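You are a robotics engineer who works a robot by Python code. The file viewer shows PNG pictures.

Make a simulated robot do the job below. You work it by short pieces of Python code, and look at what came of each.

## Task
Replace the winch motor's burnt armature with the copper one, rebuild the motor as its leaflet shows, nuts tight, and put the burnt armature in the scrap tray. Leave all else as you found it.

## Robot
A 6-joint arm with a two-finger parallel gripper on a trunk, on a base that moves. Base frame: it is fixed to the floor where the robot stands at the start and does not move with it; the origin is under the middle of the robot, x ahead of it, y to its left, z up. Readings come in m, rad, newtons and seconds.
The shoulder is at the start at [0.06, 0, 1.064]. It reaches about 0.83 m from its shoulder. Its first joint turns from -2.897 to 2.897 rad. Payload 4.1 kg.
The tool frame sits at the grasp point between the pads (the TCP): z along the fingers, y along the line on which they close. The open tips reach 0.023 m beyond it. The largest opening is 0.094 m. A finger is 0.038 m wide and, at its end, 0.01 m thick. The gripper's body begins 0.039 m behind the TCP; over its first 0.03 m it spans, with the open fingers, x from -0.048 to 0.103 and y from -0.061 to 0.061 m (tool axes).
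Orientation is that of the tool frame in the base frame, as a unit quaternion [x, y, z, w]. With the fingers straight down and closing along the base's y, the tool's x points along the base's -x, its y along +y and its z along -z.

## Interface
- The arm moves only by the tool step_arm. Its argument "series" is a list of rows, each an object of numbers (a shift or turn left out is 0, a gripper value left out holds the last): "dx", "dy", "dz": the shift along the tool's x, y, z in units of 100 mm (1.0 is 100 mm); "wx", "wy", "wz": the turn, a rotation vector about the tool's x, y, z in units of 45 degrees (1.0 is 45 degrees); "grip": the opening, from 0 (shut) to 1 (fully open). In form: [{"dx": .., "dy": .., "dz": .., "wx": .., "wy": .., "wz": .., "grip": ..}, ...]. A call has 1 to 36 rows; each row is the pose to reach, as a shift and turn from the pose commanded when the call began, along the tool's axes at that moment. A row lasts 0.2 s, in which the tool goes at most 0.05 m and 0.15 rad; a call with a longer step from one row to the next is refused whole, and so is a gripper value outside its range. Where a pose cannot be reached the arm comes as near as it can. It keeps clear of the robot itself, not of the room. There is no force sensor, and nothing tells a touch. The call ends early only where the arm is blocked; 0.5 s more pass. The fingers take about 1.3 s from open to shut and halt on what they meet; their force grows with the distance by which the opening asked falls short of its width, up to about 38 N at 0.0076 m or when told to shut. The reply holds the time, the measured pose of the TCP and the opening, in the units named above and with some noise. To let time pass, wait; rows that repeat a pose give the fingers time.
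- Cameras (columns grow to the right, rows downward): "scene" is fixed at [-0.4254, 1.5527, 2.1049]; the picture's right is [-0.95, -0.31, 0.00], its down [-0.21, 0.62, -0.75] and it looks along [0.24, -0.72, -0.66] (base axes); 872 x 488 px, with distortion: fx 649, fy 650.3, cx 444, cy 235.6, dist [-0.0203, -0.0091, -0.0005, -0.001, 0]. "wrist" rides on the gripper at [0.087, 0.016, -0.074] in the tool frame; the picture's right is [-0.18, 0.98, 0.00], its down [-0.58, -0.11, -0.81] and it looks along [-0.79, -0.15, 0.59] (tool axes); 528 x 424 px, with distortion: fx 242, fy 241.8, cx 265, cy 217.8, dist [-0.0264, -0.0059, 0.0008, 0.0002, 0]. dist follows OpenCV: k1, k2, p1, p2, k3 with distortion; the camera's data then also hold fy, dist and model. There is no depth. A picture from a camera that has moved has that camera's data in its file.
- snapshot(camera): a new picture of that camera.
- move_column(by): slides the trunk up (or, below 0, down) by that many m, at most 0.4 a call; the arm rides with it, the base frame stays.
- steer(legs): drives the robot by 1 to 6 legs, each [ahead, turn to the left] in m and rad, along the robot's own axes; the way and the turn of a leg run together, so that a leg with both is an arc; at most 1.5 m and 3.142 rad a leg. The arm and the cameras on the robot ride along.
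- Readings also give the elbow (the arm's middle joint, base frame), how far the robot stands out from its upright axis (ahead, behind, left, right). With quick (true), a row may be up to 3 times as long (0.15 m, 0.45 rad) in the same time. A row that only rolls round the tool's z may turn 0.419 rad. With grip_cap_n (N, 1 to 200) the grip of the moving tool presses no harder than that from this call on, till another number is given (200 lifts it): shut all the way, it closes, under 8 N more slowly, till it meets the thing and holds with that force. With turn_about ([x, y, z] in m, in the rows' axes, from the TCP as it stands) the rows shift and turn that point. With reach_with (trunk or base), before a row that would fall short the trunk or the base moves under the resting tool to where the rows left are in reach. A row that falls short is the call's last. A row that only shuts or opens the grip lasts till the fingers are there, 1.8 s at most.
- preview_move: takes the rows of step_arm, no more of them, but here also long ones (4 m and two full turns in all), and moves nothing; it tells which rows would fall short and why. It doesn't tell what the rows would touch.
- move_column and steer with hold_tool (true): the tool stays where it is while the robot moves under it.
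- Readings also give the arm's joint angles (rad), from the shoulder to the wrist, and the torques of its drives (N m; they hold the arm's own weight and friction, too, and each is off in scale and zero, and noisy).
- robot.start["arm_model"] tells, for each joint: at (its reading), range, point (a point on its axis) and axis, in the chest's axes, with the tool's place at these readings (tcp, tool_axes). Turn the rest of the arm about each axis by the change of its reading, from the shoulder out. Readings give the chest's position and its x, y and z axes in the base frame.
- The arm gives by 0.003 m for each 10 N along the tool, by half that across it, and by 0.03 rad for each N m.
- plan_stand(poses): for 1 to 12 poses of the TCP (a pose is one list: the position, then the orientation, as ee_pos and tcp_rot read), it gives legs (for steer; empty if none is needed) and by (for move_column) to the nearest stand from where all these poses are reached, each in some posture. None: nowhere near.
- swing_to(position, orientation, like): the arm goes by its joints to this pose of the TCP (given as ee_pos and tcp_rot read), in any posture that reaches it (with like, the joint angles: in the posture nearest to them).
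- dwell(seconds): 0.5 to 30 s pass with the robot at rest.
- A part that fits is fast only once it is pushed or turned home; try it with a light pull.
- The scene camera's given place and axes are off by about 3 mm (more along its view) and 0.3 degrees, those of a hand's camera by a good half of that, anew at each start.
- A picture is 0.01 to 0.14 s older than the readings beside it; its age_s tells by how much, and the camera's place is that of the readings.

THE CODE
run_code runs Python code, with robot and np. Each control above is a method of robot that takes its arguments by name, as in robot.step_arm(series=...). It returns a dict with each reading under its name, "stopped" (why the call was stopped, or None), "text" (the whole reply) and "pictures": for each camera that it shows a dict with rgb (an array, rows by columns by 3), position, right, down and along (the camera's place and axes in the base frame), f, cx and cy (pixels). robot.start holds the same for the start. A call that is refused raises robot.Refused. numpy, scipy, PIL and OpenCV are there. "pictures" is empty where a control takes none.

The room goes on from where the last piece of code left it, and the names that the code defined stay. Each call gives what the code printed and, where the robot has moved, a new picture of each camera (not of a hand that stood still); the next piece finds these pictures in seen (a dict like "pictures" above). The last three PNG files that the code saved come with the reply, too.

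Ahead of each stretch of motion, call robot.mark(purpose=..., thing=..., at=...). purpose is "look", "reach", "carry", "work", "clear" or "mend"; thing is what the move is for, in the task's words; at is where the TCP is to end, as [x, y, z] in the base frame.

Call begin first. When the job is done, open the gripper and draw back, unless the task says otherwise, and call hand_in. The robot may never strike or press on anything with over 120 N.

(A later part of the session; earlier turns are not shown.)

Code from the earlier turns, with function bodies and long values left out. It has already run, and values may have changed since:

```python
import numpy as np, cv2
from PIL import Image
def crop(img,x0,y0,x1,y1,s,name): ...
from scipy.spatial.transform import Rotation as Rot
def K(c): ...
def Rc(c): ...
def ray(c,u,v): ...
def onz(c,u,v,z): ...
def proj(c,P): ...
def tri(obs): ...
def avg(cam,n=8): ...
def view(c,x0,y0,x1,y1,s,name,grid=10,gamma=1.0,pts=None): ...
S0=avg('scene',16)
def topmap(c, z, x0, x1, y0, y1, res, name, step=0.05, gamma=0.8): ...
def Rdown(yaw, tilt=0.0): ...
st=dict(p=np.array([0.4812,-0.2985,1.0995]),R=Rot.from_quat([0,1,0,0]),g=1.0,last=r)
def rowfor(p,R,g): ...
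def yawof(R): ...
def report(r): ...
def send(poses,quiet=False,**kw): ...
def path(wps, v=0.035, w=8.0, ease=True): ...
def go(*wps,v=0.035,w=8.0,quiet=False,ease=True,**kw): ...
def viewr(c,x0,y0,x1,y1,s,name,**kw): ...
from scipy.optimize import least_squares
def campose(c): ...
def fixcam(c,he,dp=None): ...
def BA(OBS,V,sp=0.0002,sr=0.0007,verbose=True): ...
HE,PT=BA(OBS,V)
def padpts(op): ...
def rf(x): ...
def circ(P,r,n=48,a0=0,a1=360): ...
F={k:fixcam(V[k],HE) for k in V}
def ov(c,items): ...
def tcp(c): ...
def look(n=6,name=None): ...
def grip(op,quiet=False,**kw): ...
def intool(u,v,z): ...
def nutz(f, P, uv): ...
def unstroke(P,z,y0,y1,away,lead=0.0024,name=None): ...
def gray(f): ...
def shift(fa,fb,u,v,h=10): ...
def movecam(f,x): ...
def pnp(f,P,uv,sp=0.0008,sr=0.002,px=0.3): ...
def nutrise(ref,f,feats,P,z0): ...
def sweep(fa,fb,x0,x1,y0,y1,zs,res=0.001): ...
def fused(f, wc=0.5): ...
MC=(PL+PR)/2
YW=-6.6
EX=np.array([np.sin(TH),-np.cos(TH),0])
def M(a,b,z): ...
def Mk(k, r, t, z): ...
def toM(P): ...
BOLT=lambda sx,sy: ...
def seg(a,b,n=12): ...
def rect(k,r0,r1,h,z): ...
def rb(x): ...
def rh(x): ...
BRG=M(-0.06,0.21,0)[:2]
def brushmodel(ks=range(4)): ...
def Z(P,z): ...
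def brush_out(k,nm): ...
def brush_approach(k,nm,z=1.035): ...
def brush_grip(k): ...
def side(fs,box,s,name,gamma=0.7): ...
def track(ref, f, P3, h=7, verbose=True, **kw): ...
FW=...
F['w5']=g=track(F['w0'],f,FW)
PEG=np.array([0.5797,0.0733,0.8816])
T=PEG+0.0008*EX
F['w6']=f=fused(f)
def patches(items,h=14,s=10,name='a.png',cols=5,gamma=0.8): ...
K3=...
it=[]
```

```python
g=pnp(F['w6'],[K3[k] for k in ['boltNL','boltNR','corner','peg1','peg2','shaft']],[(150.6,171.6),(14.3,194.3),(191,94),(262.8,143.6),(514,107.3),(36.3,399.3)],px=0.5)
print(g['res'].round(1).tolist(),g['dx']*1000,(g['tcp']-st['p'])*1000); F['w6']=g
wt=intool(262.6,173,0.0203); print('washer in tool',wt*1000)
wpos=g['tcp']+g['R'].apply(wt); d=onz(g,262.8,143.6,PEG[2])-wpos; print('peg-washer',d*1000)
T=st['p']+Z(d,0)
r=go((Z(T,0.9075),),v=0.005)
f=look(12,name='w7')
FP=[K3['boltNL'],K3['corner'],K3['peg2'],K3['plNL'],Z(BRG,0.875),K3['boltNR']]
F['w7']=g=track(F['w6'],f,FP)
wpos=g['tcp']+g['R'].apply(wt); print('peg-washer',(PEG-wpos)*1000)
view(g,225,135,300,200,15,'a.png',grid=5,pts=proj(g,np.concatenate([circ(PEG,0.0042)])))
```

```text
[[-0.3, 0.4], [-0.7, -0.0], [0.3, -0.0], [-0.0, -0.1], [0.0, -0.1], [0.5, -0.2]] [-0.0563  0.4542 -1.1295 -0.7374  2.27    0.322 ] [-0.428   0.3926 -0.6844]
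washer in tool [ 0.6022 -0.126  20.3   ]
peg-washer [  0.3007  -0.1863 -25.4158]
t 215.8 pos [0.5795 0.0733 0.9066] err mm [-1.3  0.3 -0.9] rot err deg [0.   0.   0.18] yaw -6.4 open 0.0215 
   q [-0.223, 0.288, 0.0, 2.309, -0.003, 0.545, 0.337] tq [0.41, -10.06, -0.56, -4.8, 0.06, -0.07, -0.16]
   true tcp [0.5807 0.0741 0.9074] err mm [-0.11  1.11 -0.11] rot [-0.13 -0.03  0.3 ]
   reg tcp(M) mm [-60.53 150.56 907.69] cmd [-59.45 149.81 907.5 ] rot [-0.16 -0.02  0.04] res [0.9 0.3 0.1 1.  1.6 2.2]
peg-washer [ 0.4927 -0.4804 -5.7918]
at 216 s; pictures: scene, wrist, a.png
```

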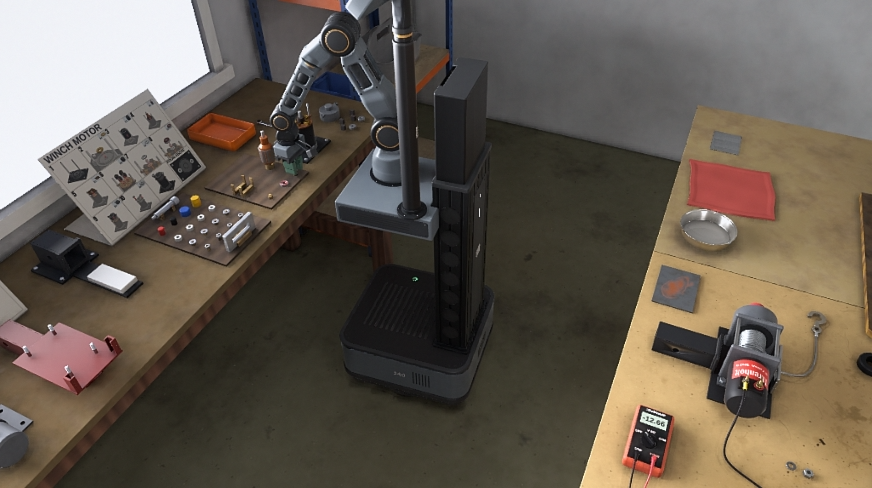

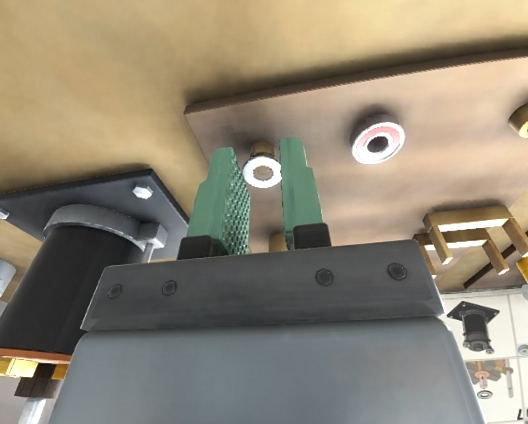

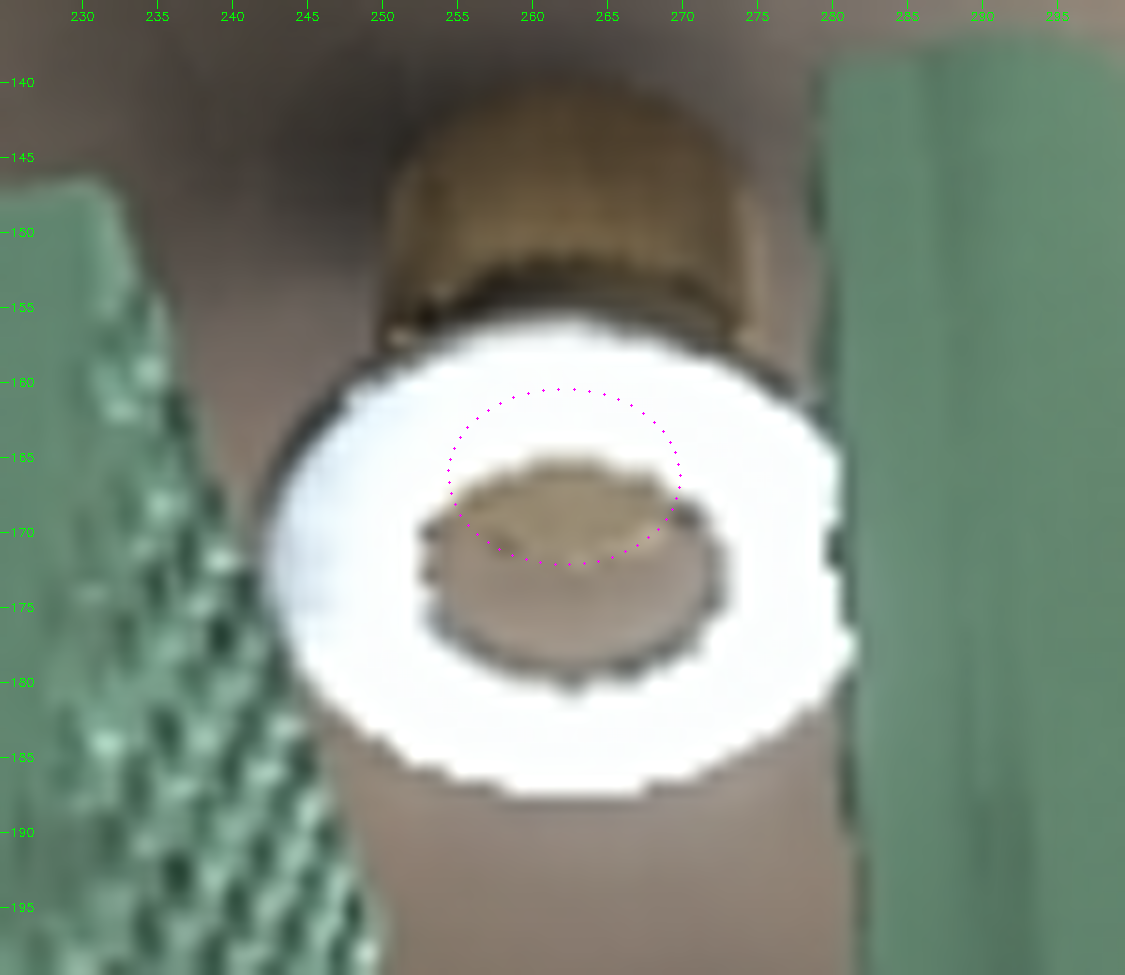

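```python
TW=Z(st['p']+[0.0004,-0.0003,0],0.9002)
r=go((TW,),v=0.002)
f=look(12,name='w8')
robot.mark(purpose='clear',thing='steel washer',at=list(Z(TW,0.93)))
r=grip(0.032)
f2=look(12,name='w9')
side([f,f2],(230,140,300,200),10,'a.png',gamma=1)
```

```text
t 216.9 pos [0.5792 0.0725 0.9013] err mm [-2.  -0.2  1.1] rot err deg [-0.01 -0.11  0.18] yaw -6.4 open 0.0215 
   q [-0.223, 0.305, 0.0, 2.309, -0.003, 0.527, 0.339] tq [0.23, -8.63, -0.52, -4.21, 0.02, -0.16, -0.13]
   true tcp [0.5796 0.0731 0.9019] err mm [-1.59  0.42  1.67] rot [-0.28 -0.17  0.18]
t 217.9 pos [0.5793 0.0726 0.9005] err mm [-1.9 -0.1  0.3] rot err deg [-0.01 -0.11  0.18] yaw -6.4 open 0.0324 
   q [-0.223, 0.307, 0.0, 2.311, -0.003, 0.524, 0.339] tq [0.36, -10.5, -0.34, -4.7, 0.05, -0.01, -0.14]
   true tcp [0.5802 0.0736 0.9013] err mm [-0.99  0.91  1.09] rot [-0.19 -0.07  0.23]
at 218 s; pictures: scene, wrist, a.png
```

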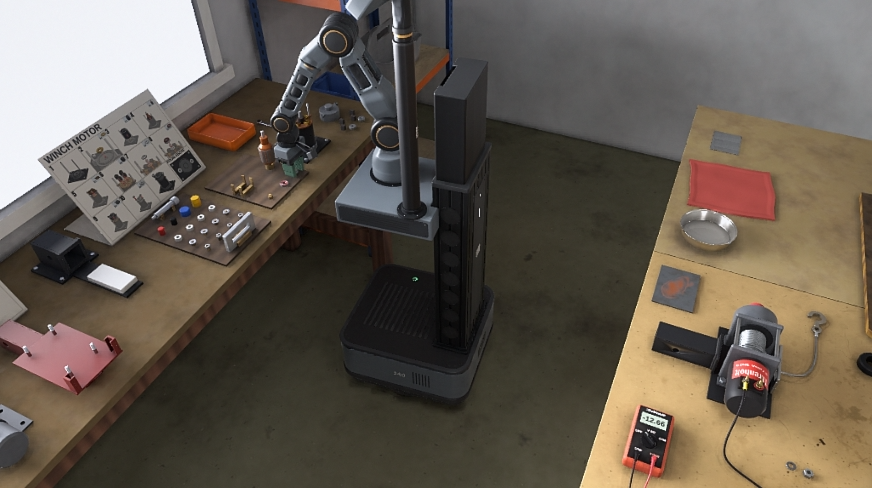

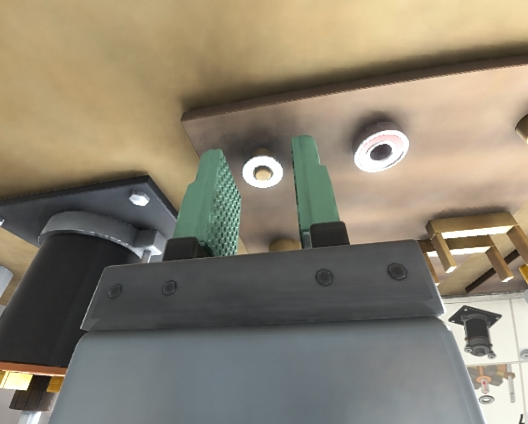

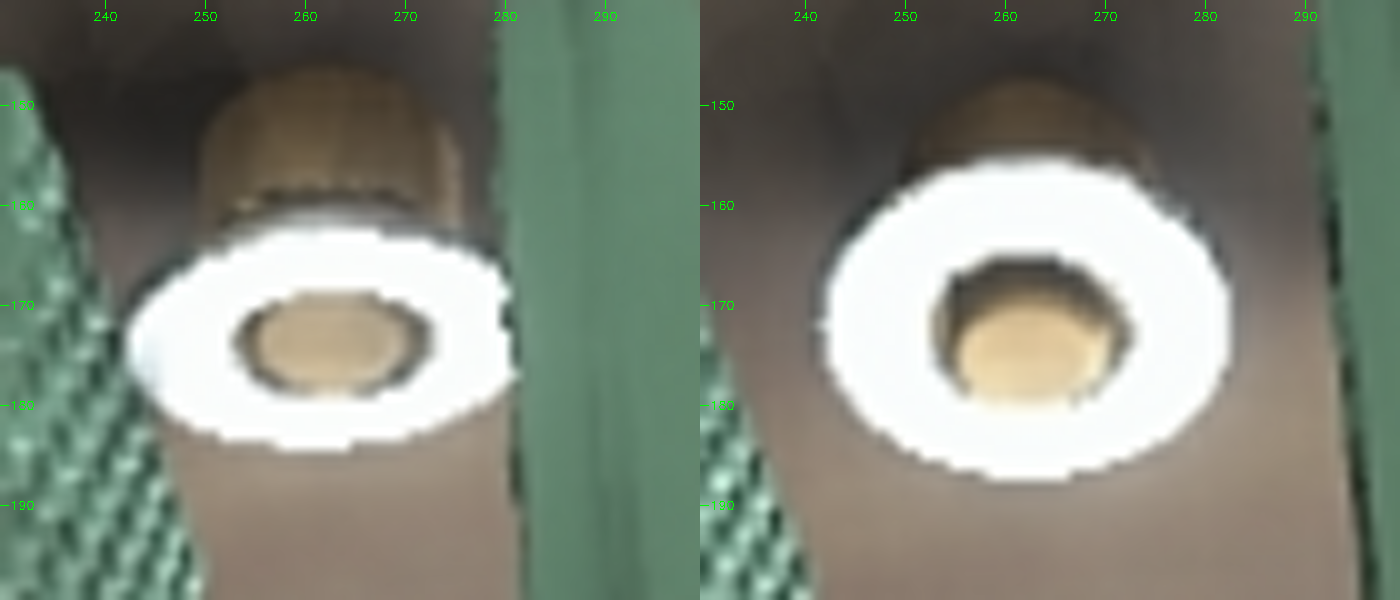

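```python
YP=YW-90
robot.mark(purpose='reach',thing='brush plate',at=[*MC,0.9915])
r=go((Z(TW,0.93),),(Z(TW,1.02),YW-12,0,0.05),(M(-0.02,0.05,1.06),YW-60,0,0.068),([*MC,1.045],YP,0,0.07),([*MC,1.025],YP,0,0.07),grip_cap_n=200)
f=look(12,name='q0'); F['q0']=f=fused(f)
view(f,150,20,400,230,5,'a.png',pts=proj(f,brushmodel([0])[48:]))
```

```text
t 221.9 pos [ 0.6203 -0.0822  1.0252] err mm [-2.3  0.4  0.2] rot err deg [-0.23  0.26 -0.05] yaw -96.6 open 0.0703 
   q [0.223, 0.134, 0.0, 2.059, -0.003, 0.949, 1.464] tq [0.05, -10.16, -0.54, -6.68, -0.04, -0.1, -0.14]
   true tcp [ 0.6218 -0.0829  1.0235] err mm [-0.83 -0.32 -1.46] rot [-0.25  0.19  0.01]
at 222 s; pictures: scene, wrist, a.png
```

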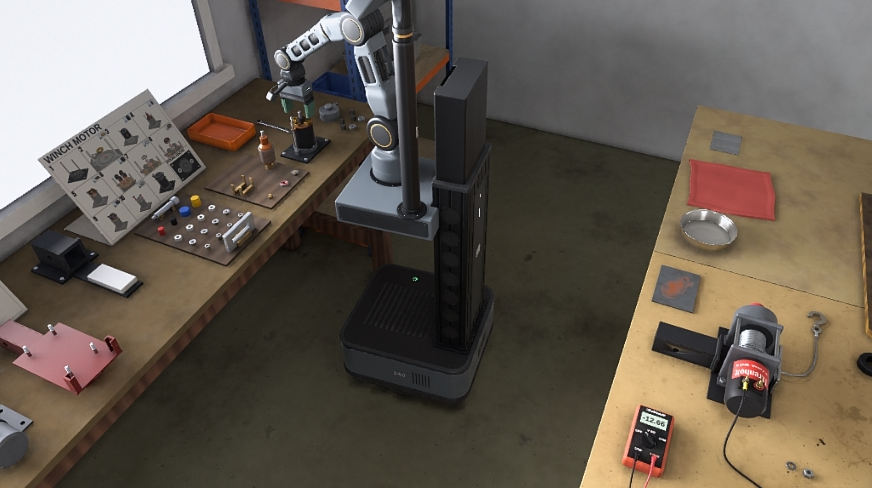

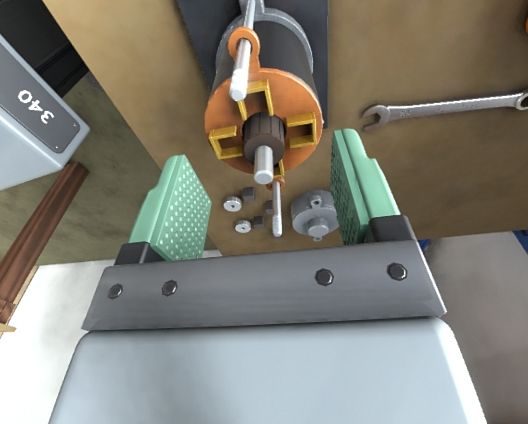

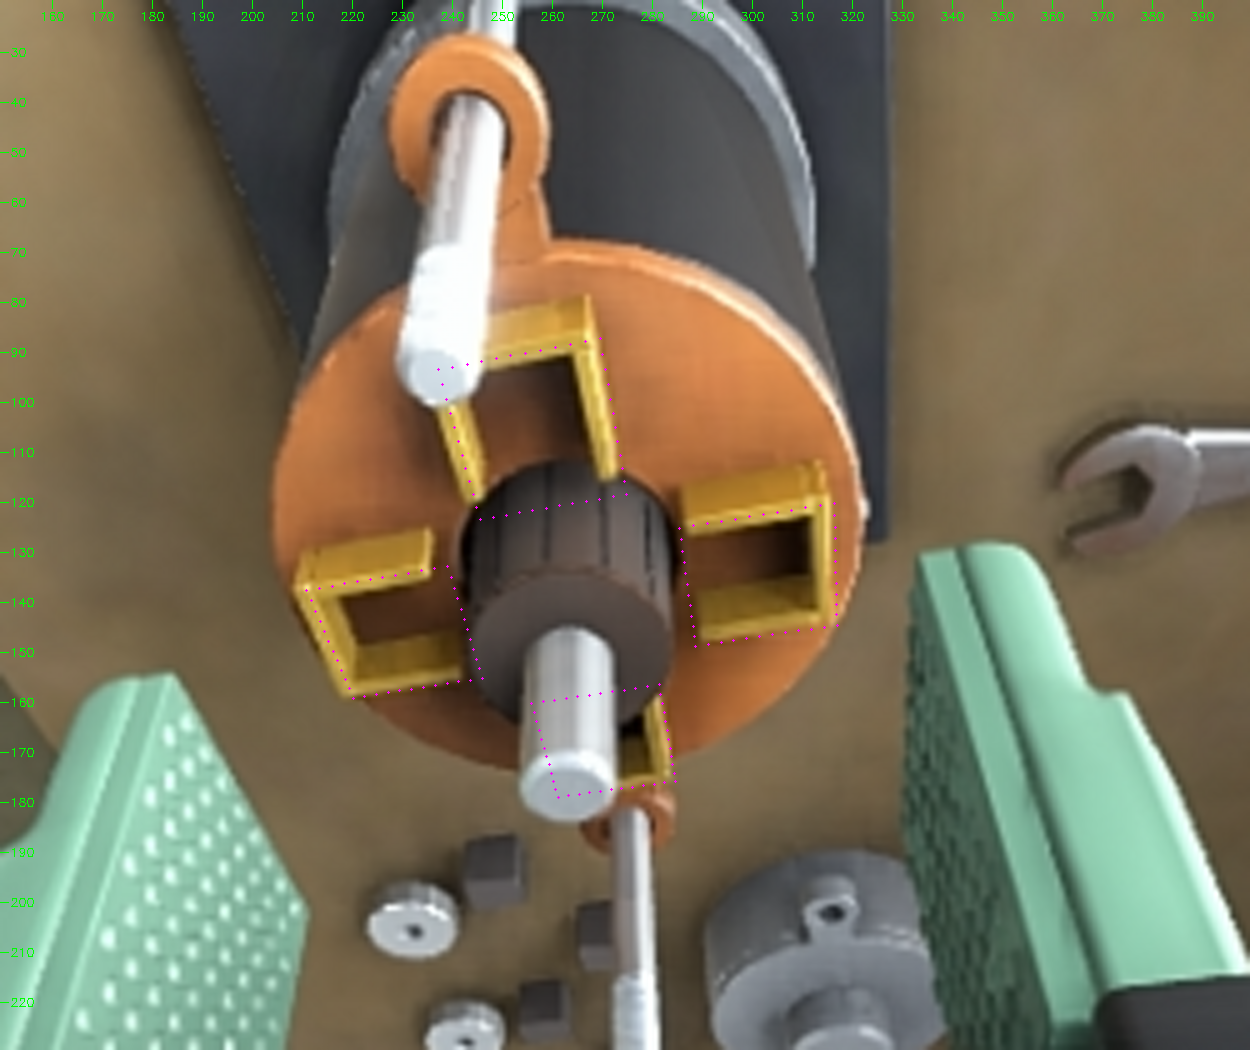

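```python
ZP=0.9918
r=go(([*MC,ZP],YP,0,0.069),v=0.009,quiet=True)
f=look(12,name='q1')
r=grip(0)
f=look(12,name='q2')
robot.mark(purpose='carry',thing='brush plate',at=[*MC,1.06])
r=go(([*MC,ZP+0.008],),v=0.002)
f2=look(12,name='q3')
side([f,f2],(185,35,345,245),4.5,'a.png',gamma=1)
```

```text
true tcp [ 0.623  -0.0841  0.99  ] err mm [ 0.41 -1.44 -1.84] rot [-0.19  0.19  0.04]
t 224.3 pos [ 0.623  -0.0832  0.9915] err mm [ 0.4 -0.6 -0.3] rot err deg [-0.23  0.26 -0.05] yaw -96.6 open 0.0612 
   q [0.223, 0.194, 0.0, 2.1, -0.005, 0.85, 1.466] tq [0.42, -10.23, -0.5, -6.09, 0.1, -0.12, -0.17]
   true tcp [ 0.623 -0.084  0.99 ] err mm [ 0.33 -1.38 -1.82] rot [-0.21  0.18  0.04]
t 225.6 pos [ 0.6226 -0.0832  0.9992] err mm [-0.  -0.6 -0.6] rot err deg [-0.24  0.09 -0.05] yaw -96.6 open 0.0612 
   q [0.223, 0.178, 0.0, 2.089, -0.003, 0.874, 1.466] tq [0.38, -10.56, -0.53, -6.39, 0.03, 0.05, -0.15]
   true tcp [ 0.6223 -0.0827  0.9997] err mm [-0.32 -0.04 -0.1 ] rot [-0.2   0.04  0.02]
at 226 s; pictures: scene, wrist, a.png
```

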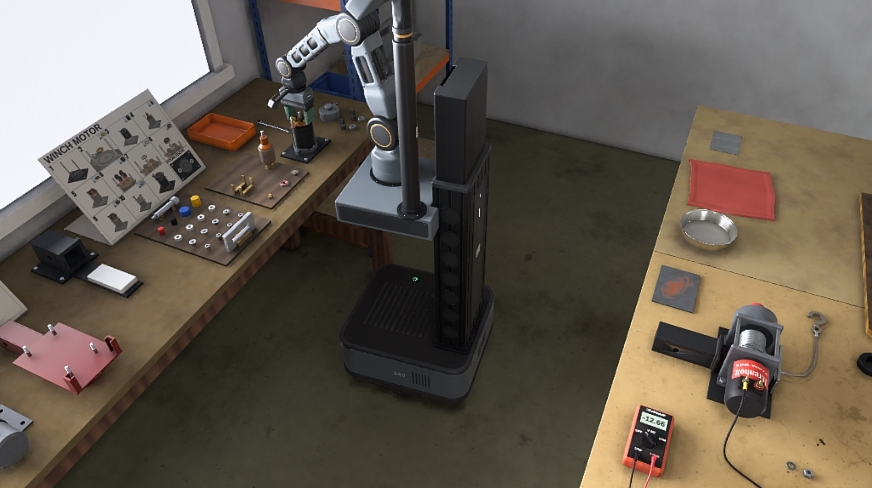

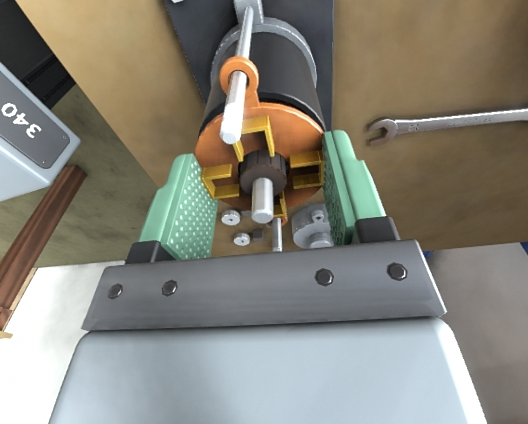

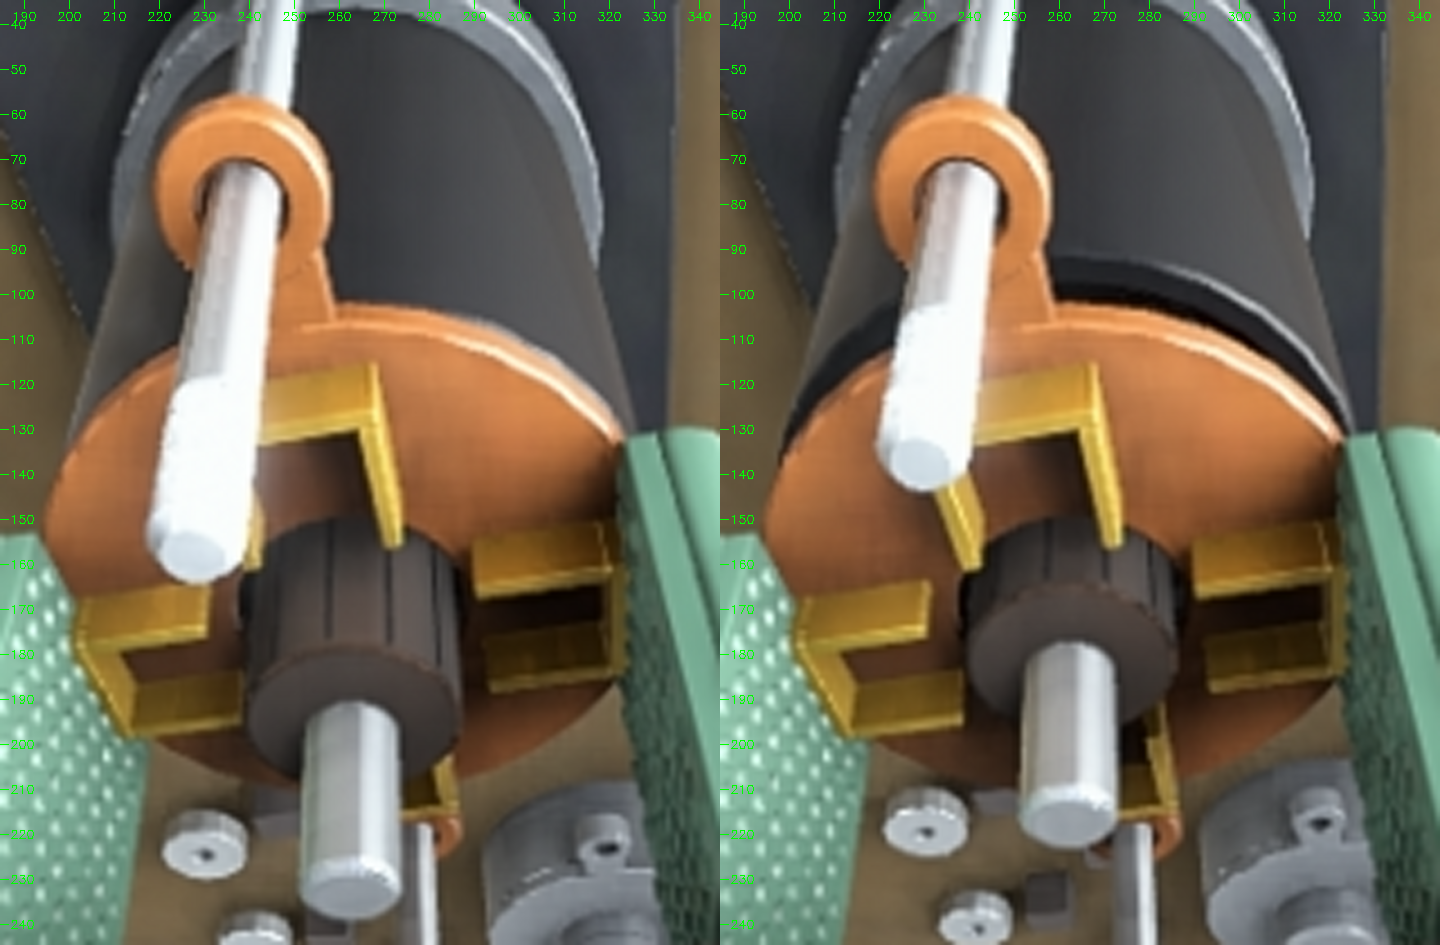

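```python
r=go(([*MC,1.046],),v=0.009)
f=look(12,name='q4')
view(f,185,0,345,235,5,'a.png')
PLT=M(0.145,-0.215,0)
robot.mark(purpose='carry',thing='brush plate',at=list(Z(PLT,0.886)))
r=go(([*MC,1.06],),(M(0.07,-0.09,1.06),),(Z(PLT,0.99),),(Z(PLT,0.93),),(Z(PLT,0.896),),quiet=True)
r=go((Z(PLT,0.887),),v=0.003)
f=look(12,name='q5')
view(f,185,35,345,245,5,'b.png')
```

```text
t 227.4 pos [ 0.6215 -0.0813  1.0473] err mm [-1.1  1.3  1.3] rot err deg [-0.23  0.26 -0.05] yaw -96.6 open 0.0612 
   q [0.223, 0.101, 0.0, 2.03, -0.003, 1.012, 1.466] tq [0.2, -9.96, -0.41, -7.42, 0.06, 0.02, -0.16]
   true tcp [ 0.6217 -0.0835  1.0473] err mm [-0.92 -0.85  1.27] rot [-0.25  0.22  0.1 ]
t 231.5 pos [ 0.7422 -0.3137  0.887 ] err mm [ 0.2 -0.8  0. ] rot err deg [-0.23  0.26 -0.05] yaw -96.6 open 0.0612 
   q [0.576, 0.941, 0.0, 1.211, -0.003, 0.99, 1.114] tq [0.43, -19.7, -0.54, -6.82, 0.11, -0.07, -0.21]
   true tcp [ 0.7424 -0.3127  0.887 ] err mm [ 0.42  0.19 -0.01] rot [-0.2   0.21  0.01]
at 232 s; pictures: scene, wrist, a.png, b.png
```

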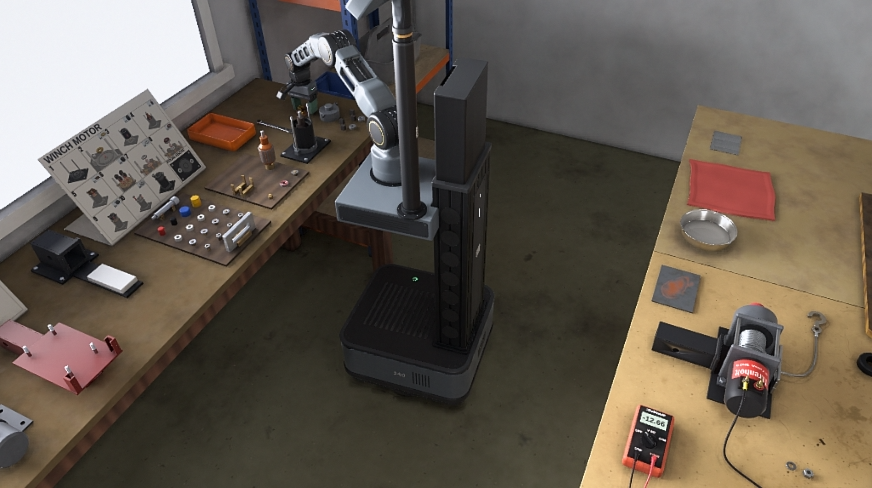

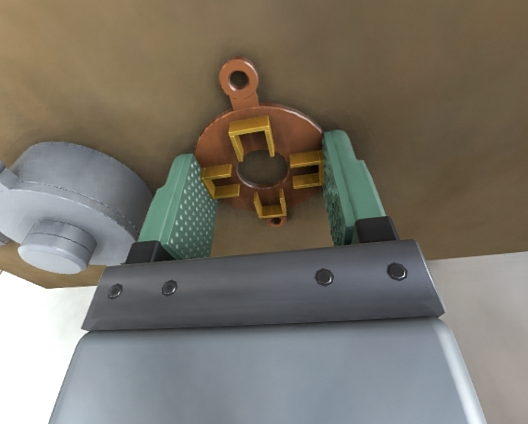

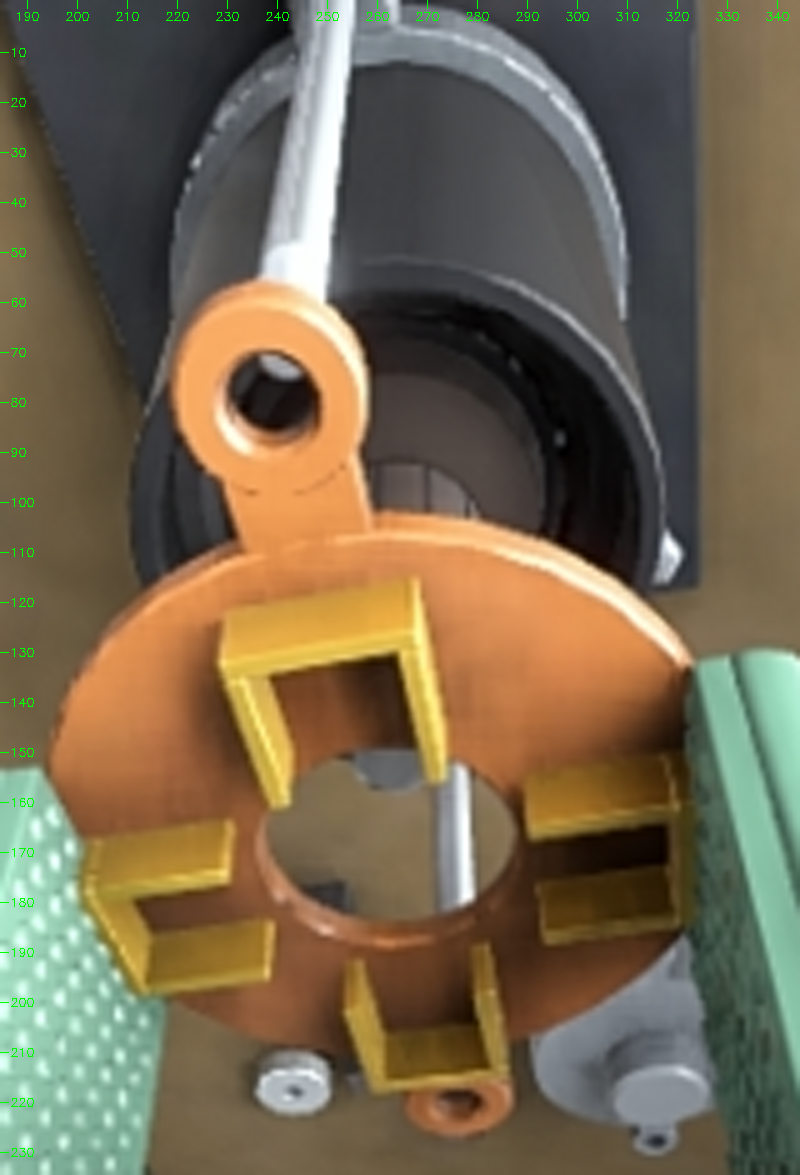

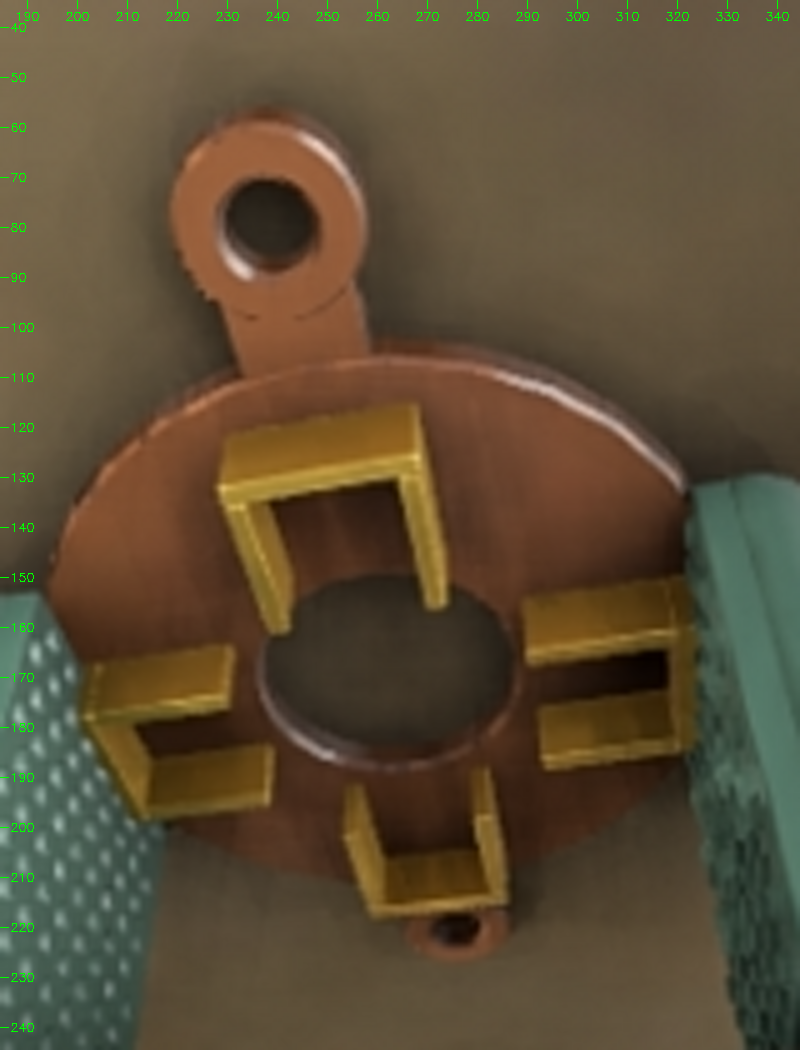

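```python
r=go((Z(PLT,0.8857),),v=0.003)
f=look(12,name='q6')
robot.mark(purpose='clear',thing='brush plate',at=list(Z(PLT,0.93)))
r=grip(0.070)
f2=look(12,name='q7'); print(shift(f,f2,238,78,12),shift(f,f2,250,135,12))
view(F['b0'],375,65,528,235,6,'a.png')
view(F['b3'],385,90,528,255,6,'b.png')
view(S0,180,105,265,160,12,'c.png',grid=5)
```

```text
t 232.0 pos [ 0.7419 -0.3136  0.887 ] err mm [-0.1 -0.7  1.3] rot err deg [-0.23  0.26 -0.05] yaw -96.6 open 0.0612 
   q [0.574, 0.944, 0.0, 1.206, -0.003, 0.991, 1.114] tq [0.26, -17.71, -0.46, -6.83, 0.24, 0.09, -0.2]
   true tcp [ 0.741  -0.3132  0.8873] err mm [-0.94 -0.37  1.57] rot [-0.16  0.08  0.06]
t 232.5 pos [ 0.7421 -0.3136  0.8867] err mm [ 0.1 -0.7  1. ] rot err deg [-0.24  0.09 -0.05] yaw -96.6 open 0.0704 
   q [0.574, 0.944, 0.0, 1.208, -0.003, 0.99, 1.114] tq [0.62, -18.3, -0.57, -6.0, 0.11, 0.05, -0.17]
   true tcp [ 0.7411 -0.3133  0.887 ] err mm [-0.88 -0.39  1.33] rot [-0.17 -0.04  0.07]
[ 9.06 -1.58] [ 7.4  -0.99]
at 233 s; pictures: scene, wrist, a.png, b.png, c.png
```

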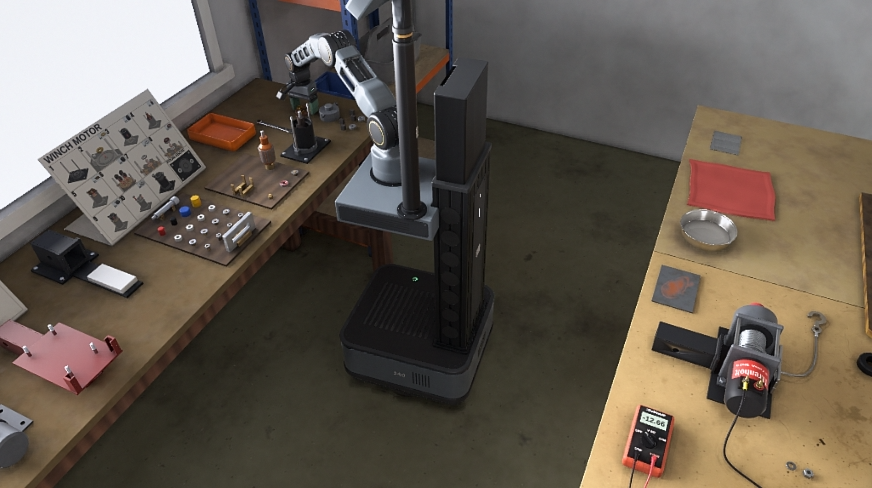

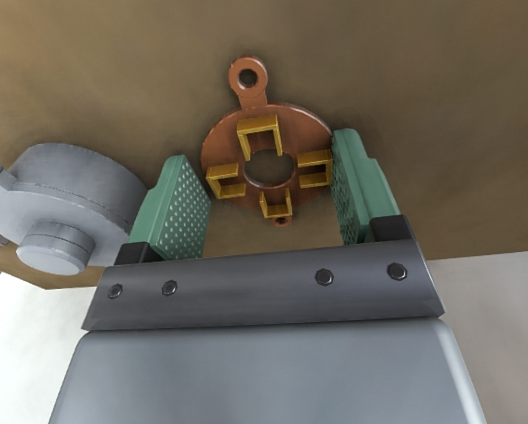

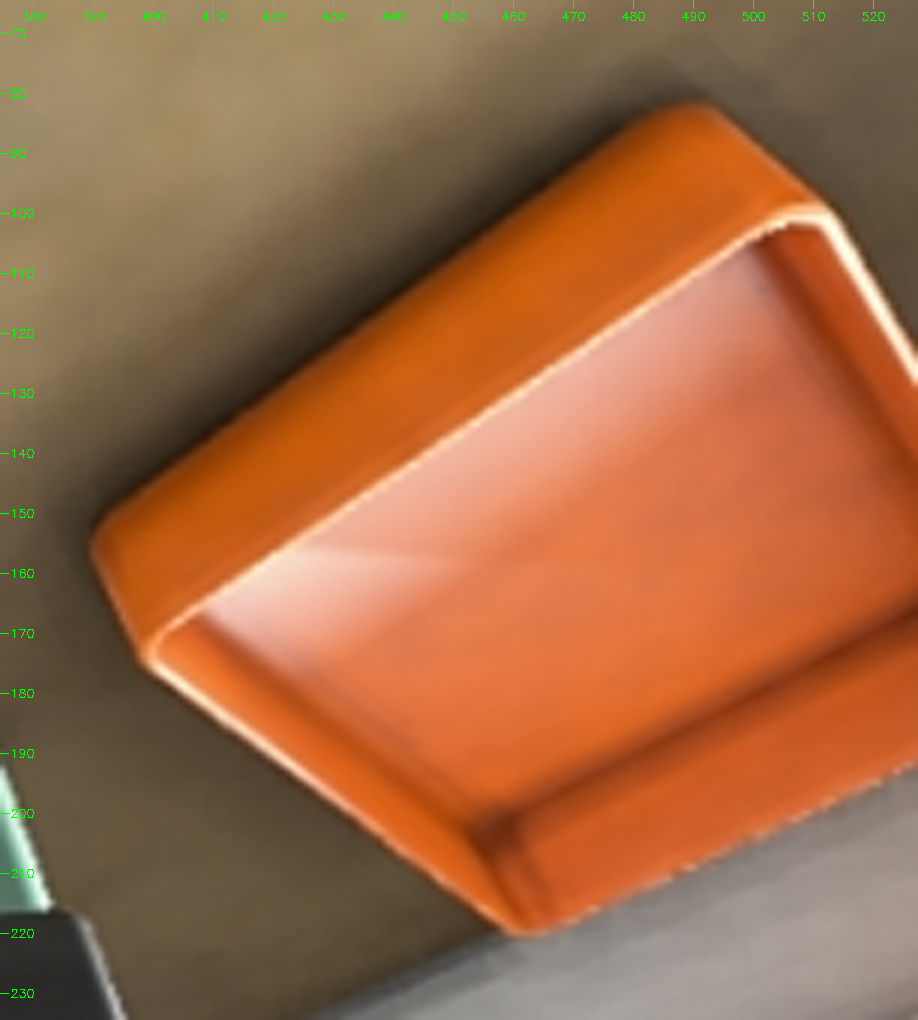

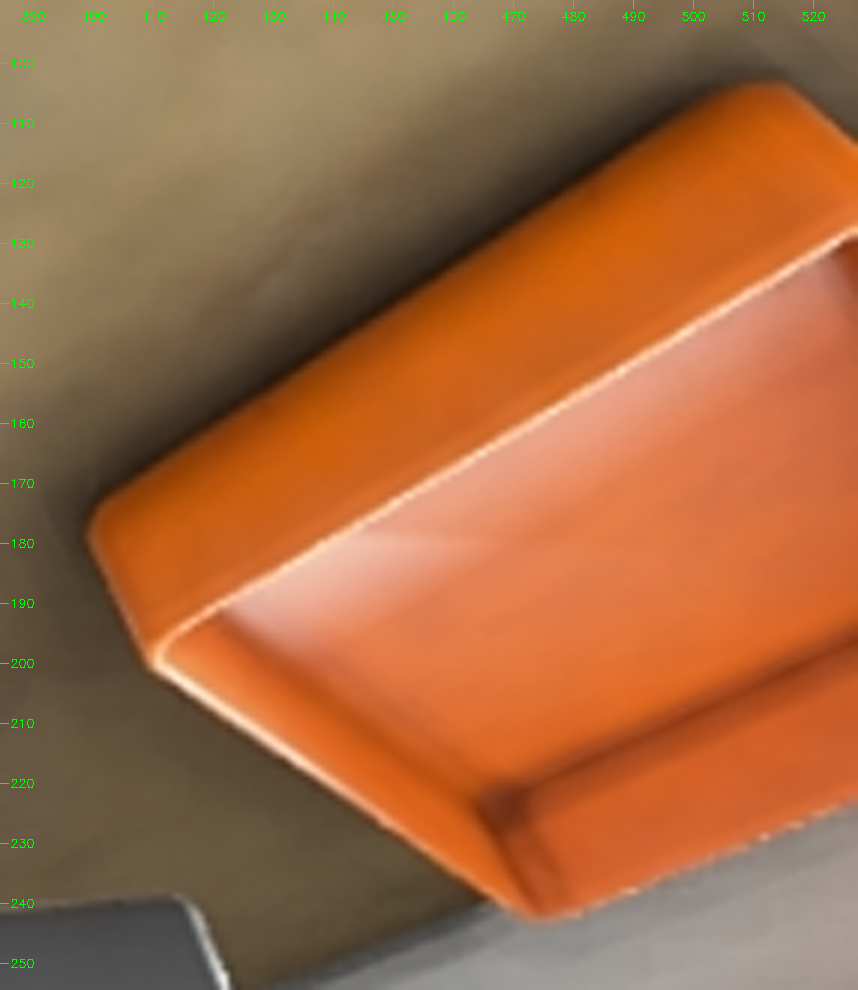

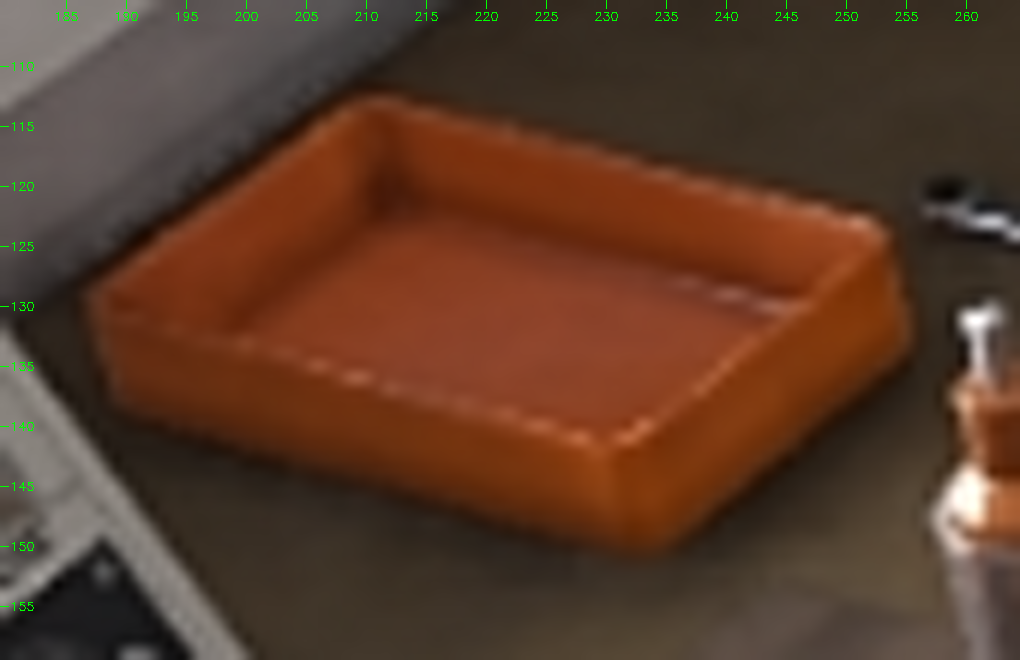

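```python
a=tri([(F['b0'],399.5,173.5),(S0,252.5,123.8)]); b=tri([(F['b0'],509,100.5),(S0,230.5,141)]); c=tri([(F['b0'],463,220),(S0,210.5,112.7)])
for q in (a,b,c): print(q,toM(q[0]))
for z in (0.895,0.90):
    print(z,[toM(onz(F['b0'],*uv,z)).round(3) for uv in [(450,137.5),(420,188),(500,202.5),(520,114)]], toM(onz(S0,187.5,129.5,z)))
print([toM(onz(F['b0'],*uv,0.860)).round(3) for uv in [(440,116.5),(420,130)]])
AM=robot.start['arm_model']
def fk(q,chest=np.array([0.1991,0.0005,1.0636])):
    T=np.eye(4); pts=[]
    for i in range(7):
        ax=np.array(AM['axis'][i]); p=np.array(AM['point'][i]); pts.append((T@np.r_[p,1])[:3]+chest)
        if np.linalg.norm(ax)<0.5: continue
        Rr=Rot.from_rotvec(ax/np.linalg.norm(ax)*(q[i]-AM['at'][i])).as_matrix(); A=np.eye(4);A[:3,:3]=Rr;A[:3,3]=p-Rr@p; T=T@A
    return (T@np.r_[AM['tcp'],1])[:3]+chest,T[:3,:3]@np.array(AM['tool_axes']).T,pts
def ik(P,R,q0):
    Rm=R.as_matrix()
    def e(q):
        p,Rr,_=fk(q); return np.r_[p-P,0.2*Rot.from_matrix(Rr@Rm.T).as_rotvec(),1e-4*(q-q0)]
    s=least_squares(e,np.array(q0,float)); return s.x.round(3),round(float(np.linalg.norm(s.fun[:6])),4)
q0=st['last']['joint angles']; print(fk(q0)[0])
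for yw,tl,P in [(-186.6,45,Z(MC,0.997)),(-186.6,45,Z(MC,1.12)),(-186.6,35,Z(MC,1.12)),(-186.6,0,M(0.16,0,1.1)),(-186.6,-30,M(0.26,0.03,0.97)),(-186.6,-40,M(0.26,0.03,0.90)),(-186.6,-30,M(0.26,0.03,0.90))]:
    print(yw,tl,toM(P),ik(P,Rdown(yw,tl),[0.2,0.4,0,1.6,0,1.2,3.0]))
```

```text
(array([ 0.8339, -0.1131,  0.9048]), [2.2, 2.2]) [ 0.2133 -0.006   0.9048]
(array([0.8469, 0.0073, 0.9048]), [2.2, 2.2]) [0.2125 0.1151 0.9048]
(array([ 1.0153, -0.1304,  0.907 ]), [2.1, 2.1]) [ 0.3956 -0.0023  0.907 ]
0.895 [array([0.224, 0.058, 0.895]), array([ 0.28 , -0.009,  0.895]), array([0.422, 0.049, 0.895]), array([0.256, 0.119, 0.895])] [0.406  0.1097 0.895 ]
0.9 [array([0.218, 0.058, 0.9  ]), array([ 0.273, -0.007,  0.9  ]), array([0.412, 0.05 , 0.9  ]), array([0.25 , 0.119, 0.9  ])] [0.3993 0.1155 0.9   ]
[array([0.221, 0.062, 0.86 ]), array([0.219, 0.037, 0.86 ])]
[ 0.742  -0.3123  0.8857]
-186.6 45 [0.    0.    0.997] (array([ 0.197,  0.61 , -0.   ,  1.617, -0.058,  1.699,  3.076]), 0.0)
-186.6 45 [0.   0.   1.12] (array([ 0.197,  0.453, -0.   ,  1.473, -0.064,  1.998,  3.057]), 0.0)
-186.6 35 [0.   0.   1.12] (array([ 0.201,  0.361,  0.   ,  1.548, -0.051,  1.841,  3.057]), 0.0)
-186.6 0 [ 0.16 -0.    1.1 ] (array([ 0.192,  0.554, -0.   ,  1.221,  0.   ,  1.366,  3.065]), 0.0)
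-186.6 -30 [0.26 0.03 0.97] (array([ 0.135,  0.739, -0.   ,  1.387,  0.021,  0.492,  3.106]), 0.0)
-186.6 -40 [0.26 0.03 0.9 ] (array([0.136, 0.825, 0.   , 1.534, 0.157, 0.086, 2.969]), 0.0)
-186.6 -30 [0.26 0.03 0.9 ] (array([0.135, 0.858, 0.   , 1.405, 0.029, 0.355, 3.098]), 0.0)
at 233 s; pictures: none, as the robot has not moved
```

```python
YA=-175
for yw,tl,P in [(YA,40,Z(MC,0.997)),(YA,40,Z(MC,1.115)),(YA,10,M(0.14,0.02,1.08)),(YA,-20,M(0.26,0.04,0.97)),(YA,-25,M(0.265,0.04,0.925)),(-172,-25,M(0.265,0.04,0.925)),(-168,-25,M(0.265,0.04,0.925))]:
    print(yw,tl,toM(P),ik(P,Rdown(yw,tl),[0.2,0.4,0,1.6,0,1.2,2.8]))
robot.mark(purpose='reach',thing='burnt armature',at=[*MC,0.9965])
r=go((Z(PLT,0.92),),(Z(PLT,1.0),YP-8,0,0.06),(M(0.08,-0.12,1.075),-135,12,0.045),([*MC,1.07],YA,38,0.034),([*MC,1.035],YA,40,0.034),w=7)
f=look(12,name='a0'); F['a0']=f=fused(f)
arm=lambda: np.concatenate([circ(M(0,0,1.0088),0.005),circ(M(0,0,0.9866),0.012),circ(M(0,0,0.9655),0.036,90),circ(M(0,.047,1.0125),0.003,16),circ(M(0,-.047,1.0125),0.003,16)])
view(f,170,20,370,230,5,'a.png',pts=proj(f,arm()),gamma=0.7)
```

```text
-175 40 [0.    0.    0.997] (array([ 0.152,  0.551, -0.   ,  1.68 , -0.153,  1.594,  2.953]), 0.0)
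-175 40 [0.    0.    1.115] (array([ 0.152,  0.4  , -0.   ,  1.536, -0.161,  1.886,  2.906]), 0.0)
-175 10 [0.14 0.02 1.08] (array([ 0.142,  0.597, -0.   ,  1.22 , -0.04 ,  1.494,  2.919]), 0.0)
-175 -20 [0.26 0.04 0.97] (array([ 0.138,  0.818, -0.   ,  1.203,  0.109,  0.782,  2.852]), 0.0)
-175 -25 [0.265 0.04  0.925] (array([ 0.143,  0.863, -0.   ,  1.286,  0.179,  0.574,  2.781]), 0.0)
-172 -25 [0.265 0.04  0.925] (array([ 0.15 ,  0.866, -0.   ,  1.279,  0.22 ,  0.587,  2.694]), 0.0)
-168 -25 [0.265 0.04  0.925] (array([ 0.159,  0.872, -0.   ,  1.269,  0.27 ,  0.607,  2.582]), 0.0)
t 236.4 pos [ 0.6223 -0.0824  1.0342] err mm [-0.3  0.2 -0.8] rot err deg [-0.08  0.02  0.15] yaw -174.9 open 0.0342 
   q [0.148, 0.49, 0.0, 1.655, -0.155, 1.681, 2.941] tq [0.09, -13.67, -0.4, -6.49, -0.05, 0.68, -0.12]
   true tcp [ 0.6218 -0.0829  1.0343] err mm [-0.81 -0.25 -0.66] rot [0.03 0.18 0.14]
at 236 s; pictures: scene, wrist, a.png
```

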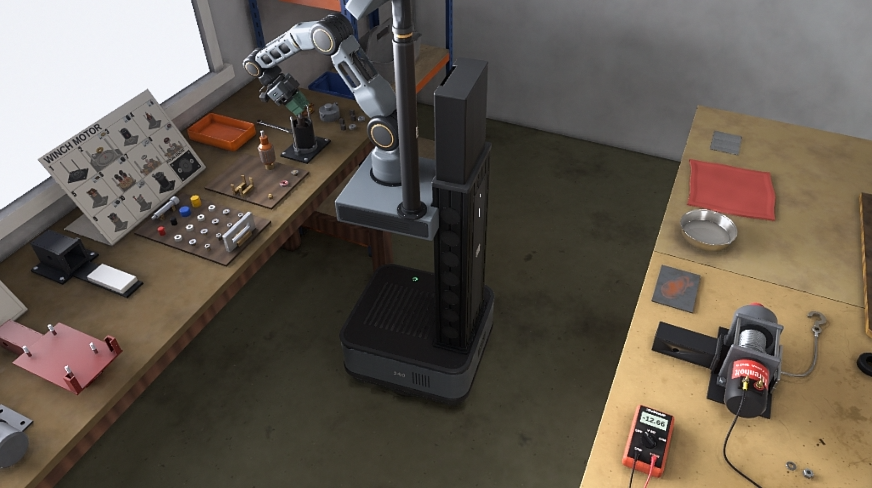

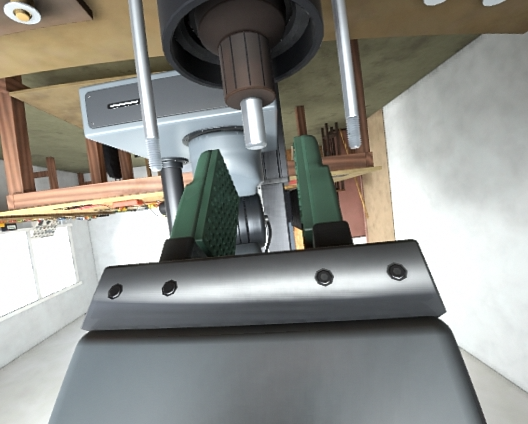

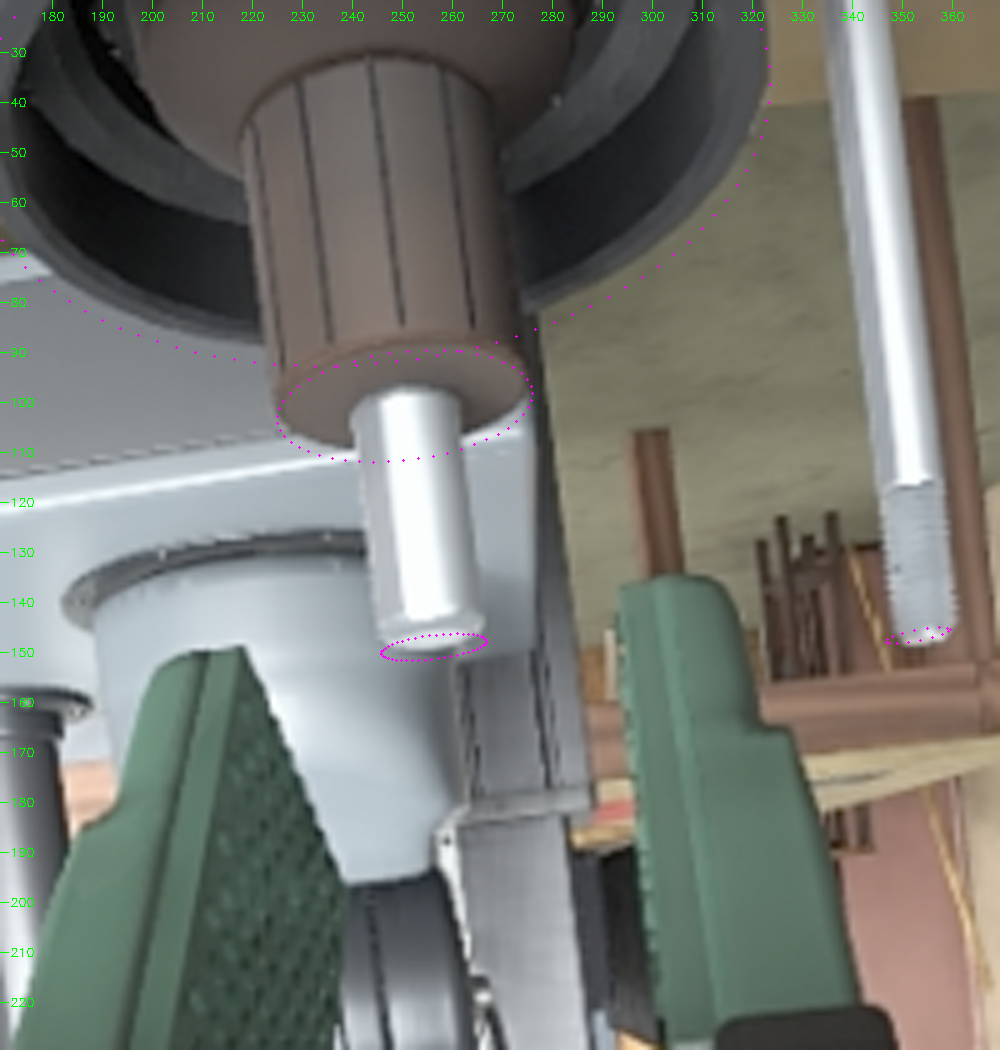

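```python
r=go(([*MC,0.9918],YA,40,0.031),v=0.009)
f=look(12,name='a1')
r=grip(0)
f=look(12,name='a2')
robot.mark(purpose='carry',thing='burnt armature',at=[*MC,1.11])
r=go(([*MC,1.0],),v=0.002)
f2=look(12,name='a3')
side([f,f2],(170,50,350,250),4,'a.png',gamma=0.7)
```

```text
t 238.0 pos [ 0.622  -0.0823  0.9919] err mm [-0.6  0.3  0.1] rot err deg [-0.08  0.02  0.15] yaw -174.9 open 0.0315 
   q [0.15, 0.559, 0.0, 1.688, -0.157, 1.581, 2.957] tq [0.39, -14.45, -0.62, -5.79, -0.1, 0.66, -0.15]
   true tcp [ 0.6212 -0.0833  0.9931] err mm [-1.41 -0.66  1.29] rot [-0.1   0.21  0.24]
t 238.7 pos [ 0.6221 -0.0824  0.9916] err mm [-0.5  0.2 -0.2] rot err deg [-0.08  0.02  0.15] yaw -174.9 open 0.0235 
   q [0.15, 0.559, 0.0, 1.688, -0.155, 1.58, 2.955] tq [0.1, -14.32, -0.45, -6.0, -0.14, 0.86, -0.15]
   true tcp [ 0.6212 -0.0833  0.9928] err mm [-1.41 -0.66  1.  ] rot [-0.07  0.21  0.24]
t 240.4 pos [ 0.6225 -0.0832  0.9999] err mm [-0.1 -0.6 -0.1] rot err deg [-0.09  0.28  0.15] yaw -174.9 open 0.0235 
   q [0.15, 0.548, 0.0, 1.679, -0.157, 1.604, 2.951] tq [0.99, -16.63, -0.71, -7.38, -0.43, 1.49, -0.13]
   true tcp [ 0.6232 -0.0823  1.0009] err mm [0.6  0.37 0.87] rot [-0.05  0.39  0.12]
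at 240 s; pictures: scene, wrist, a.png
```

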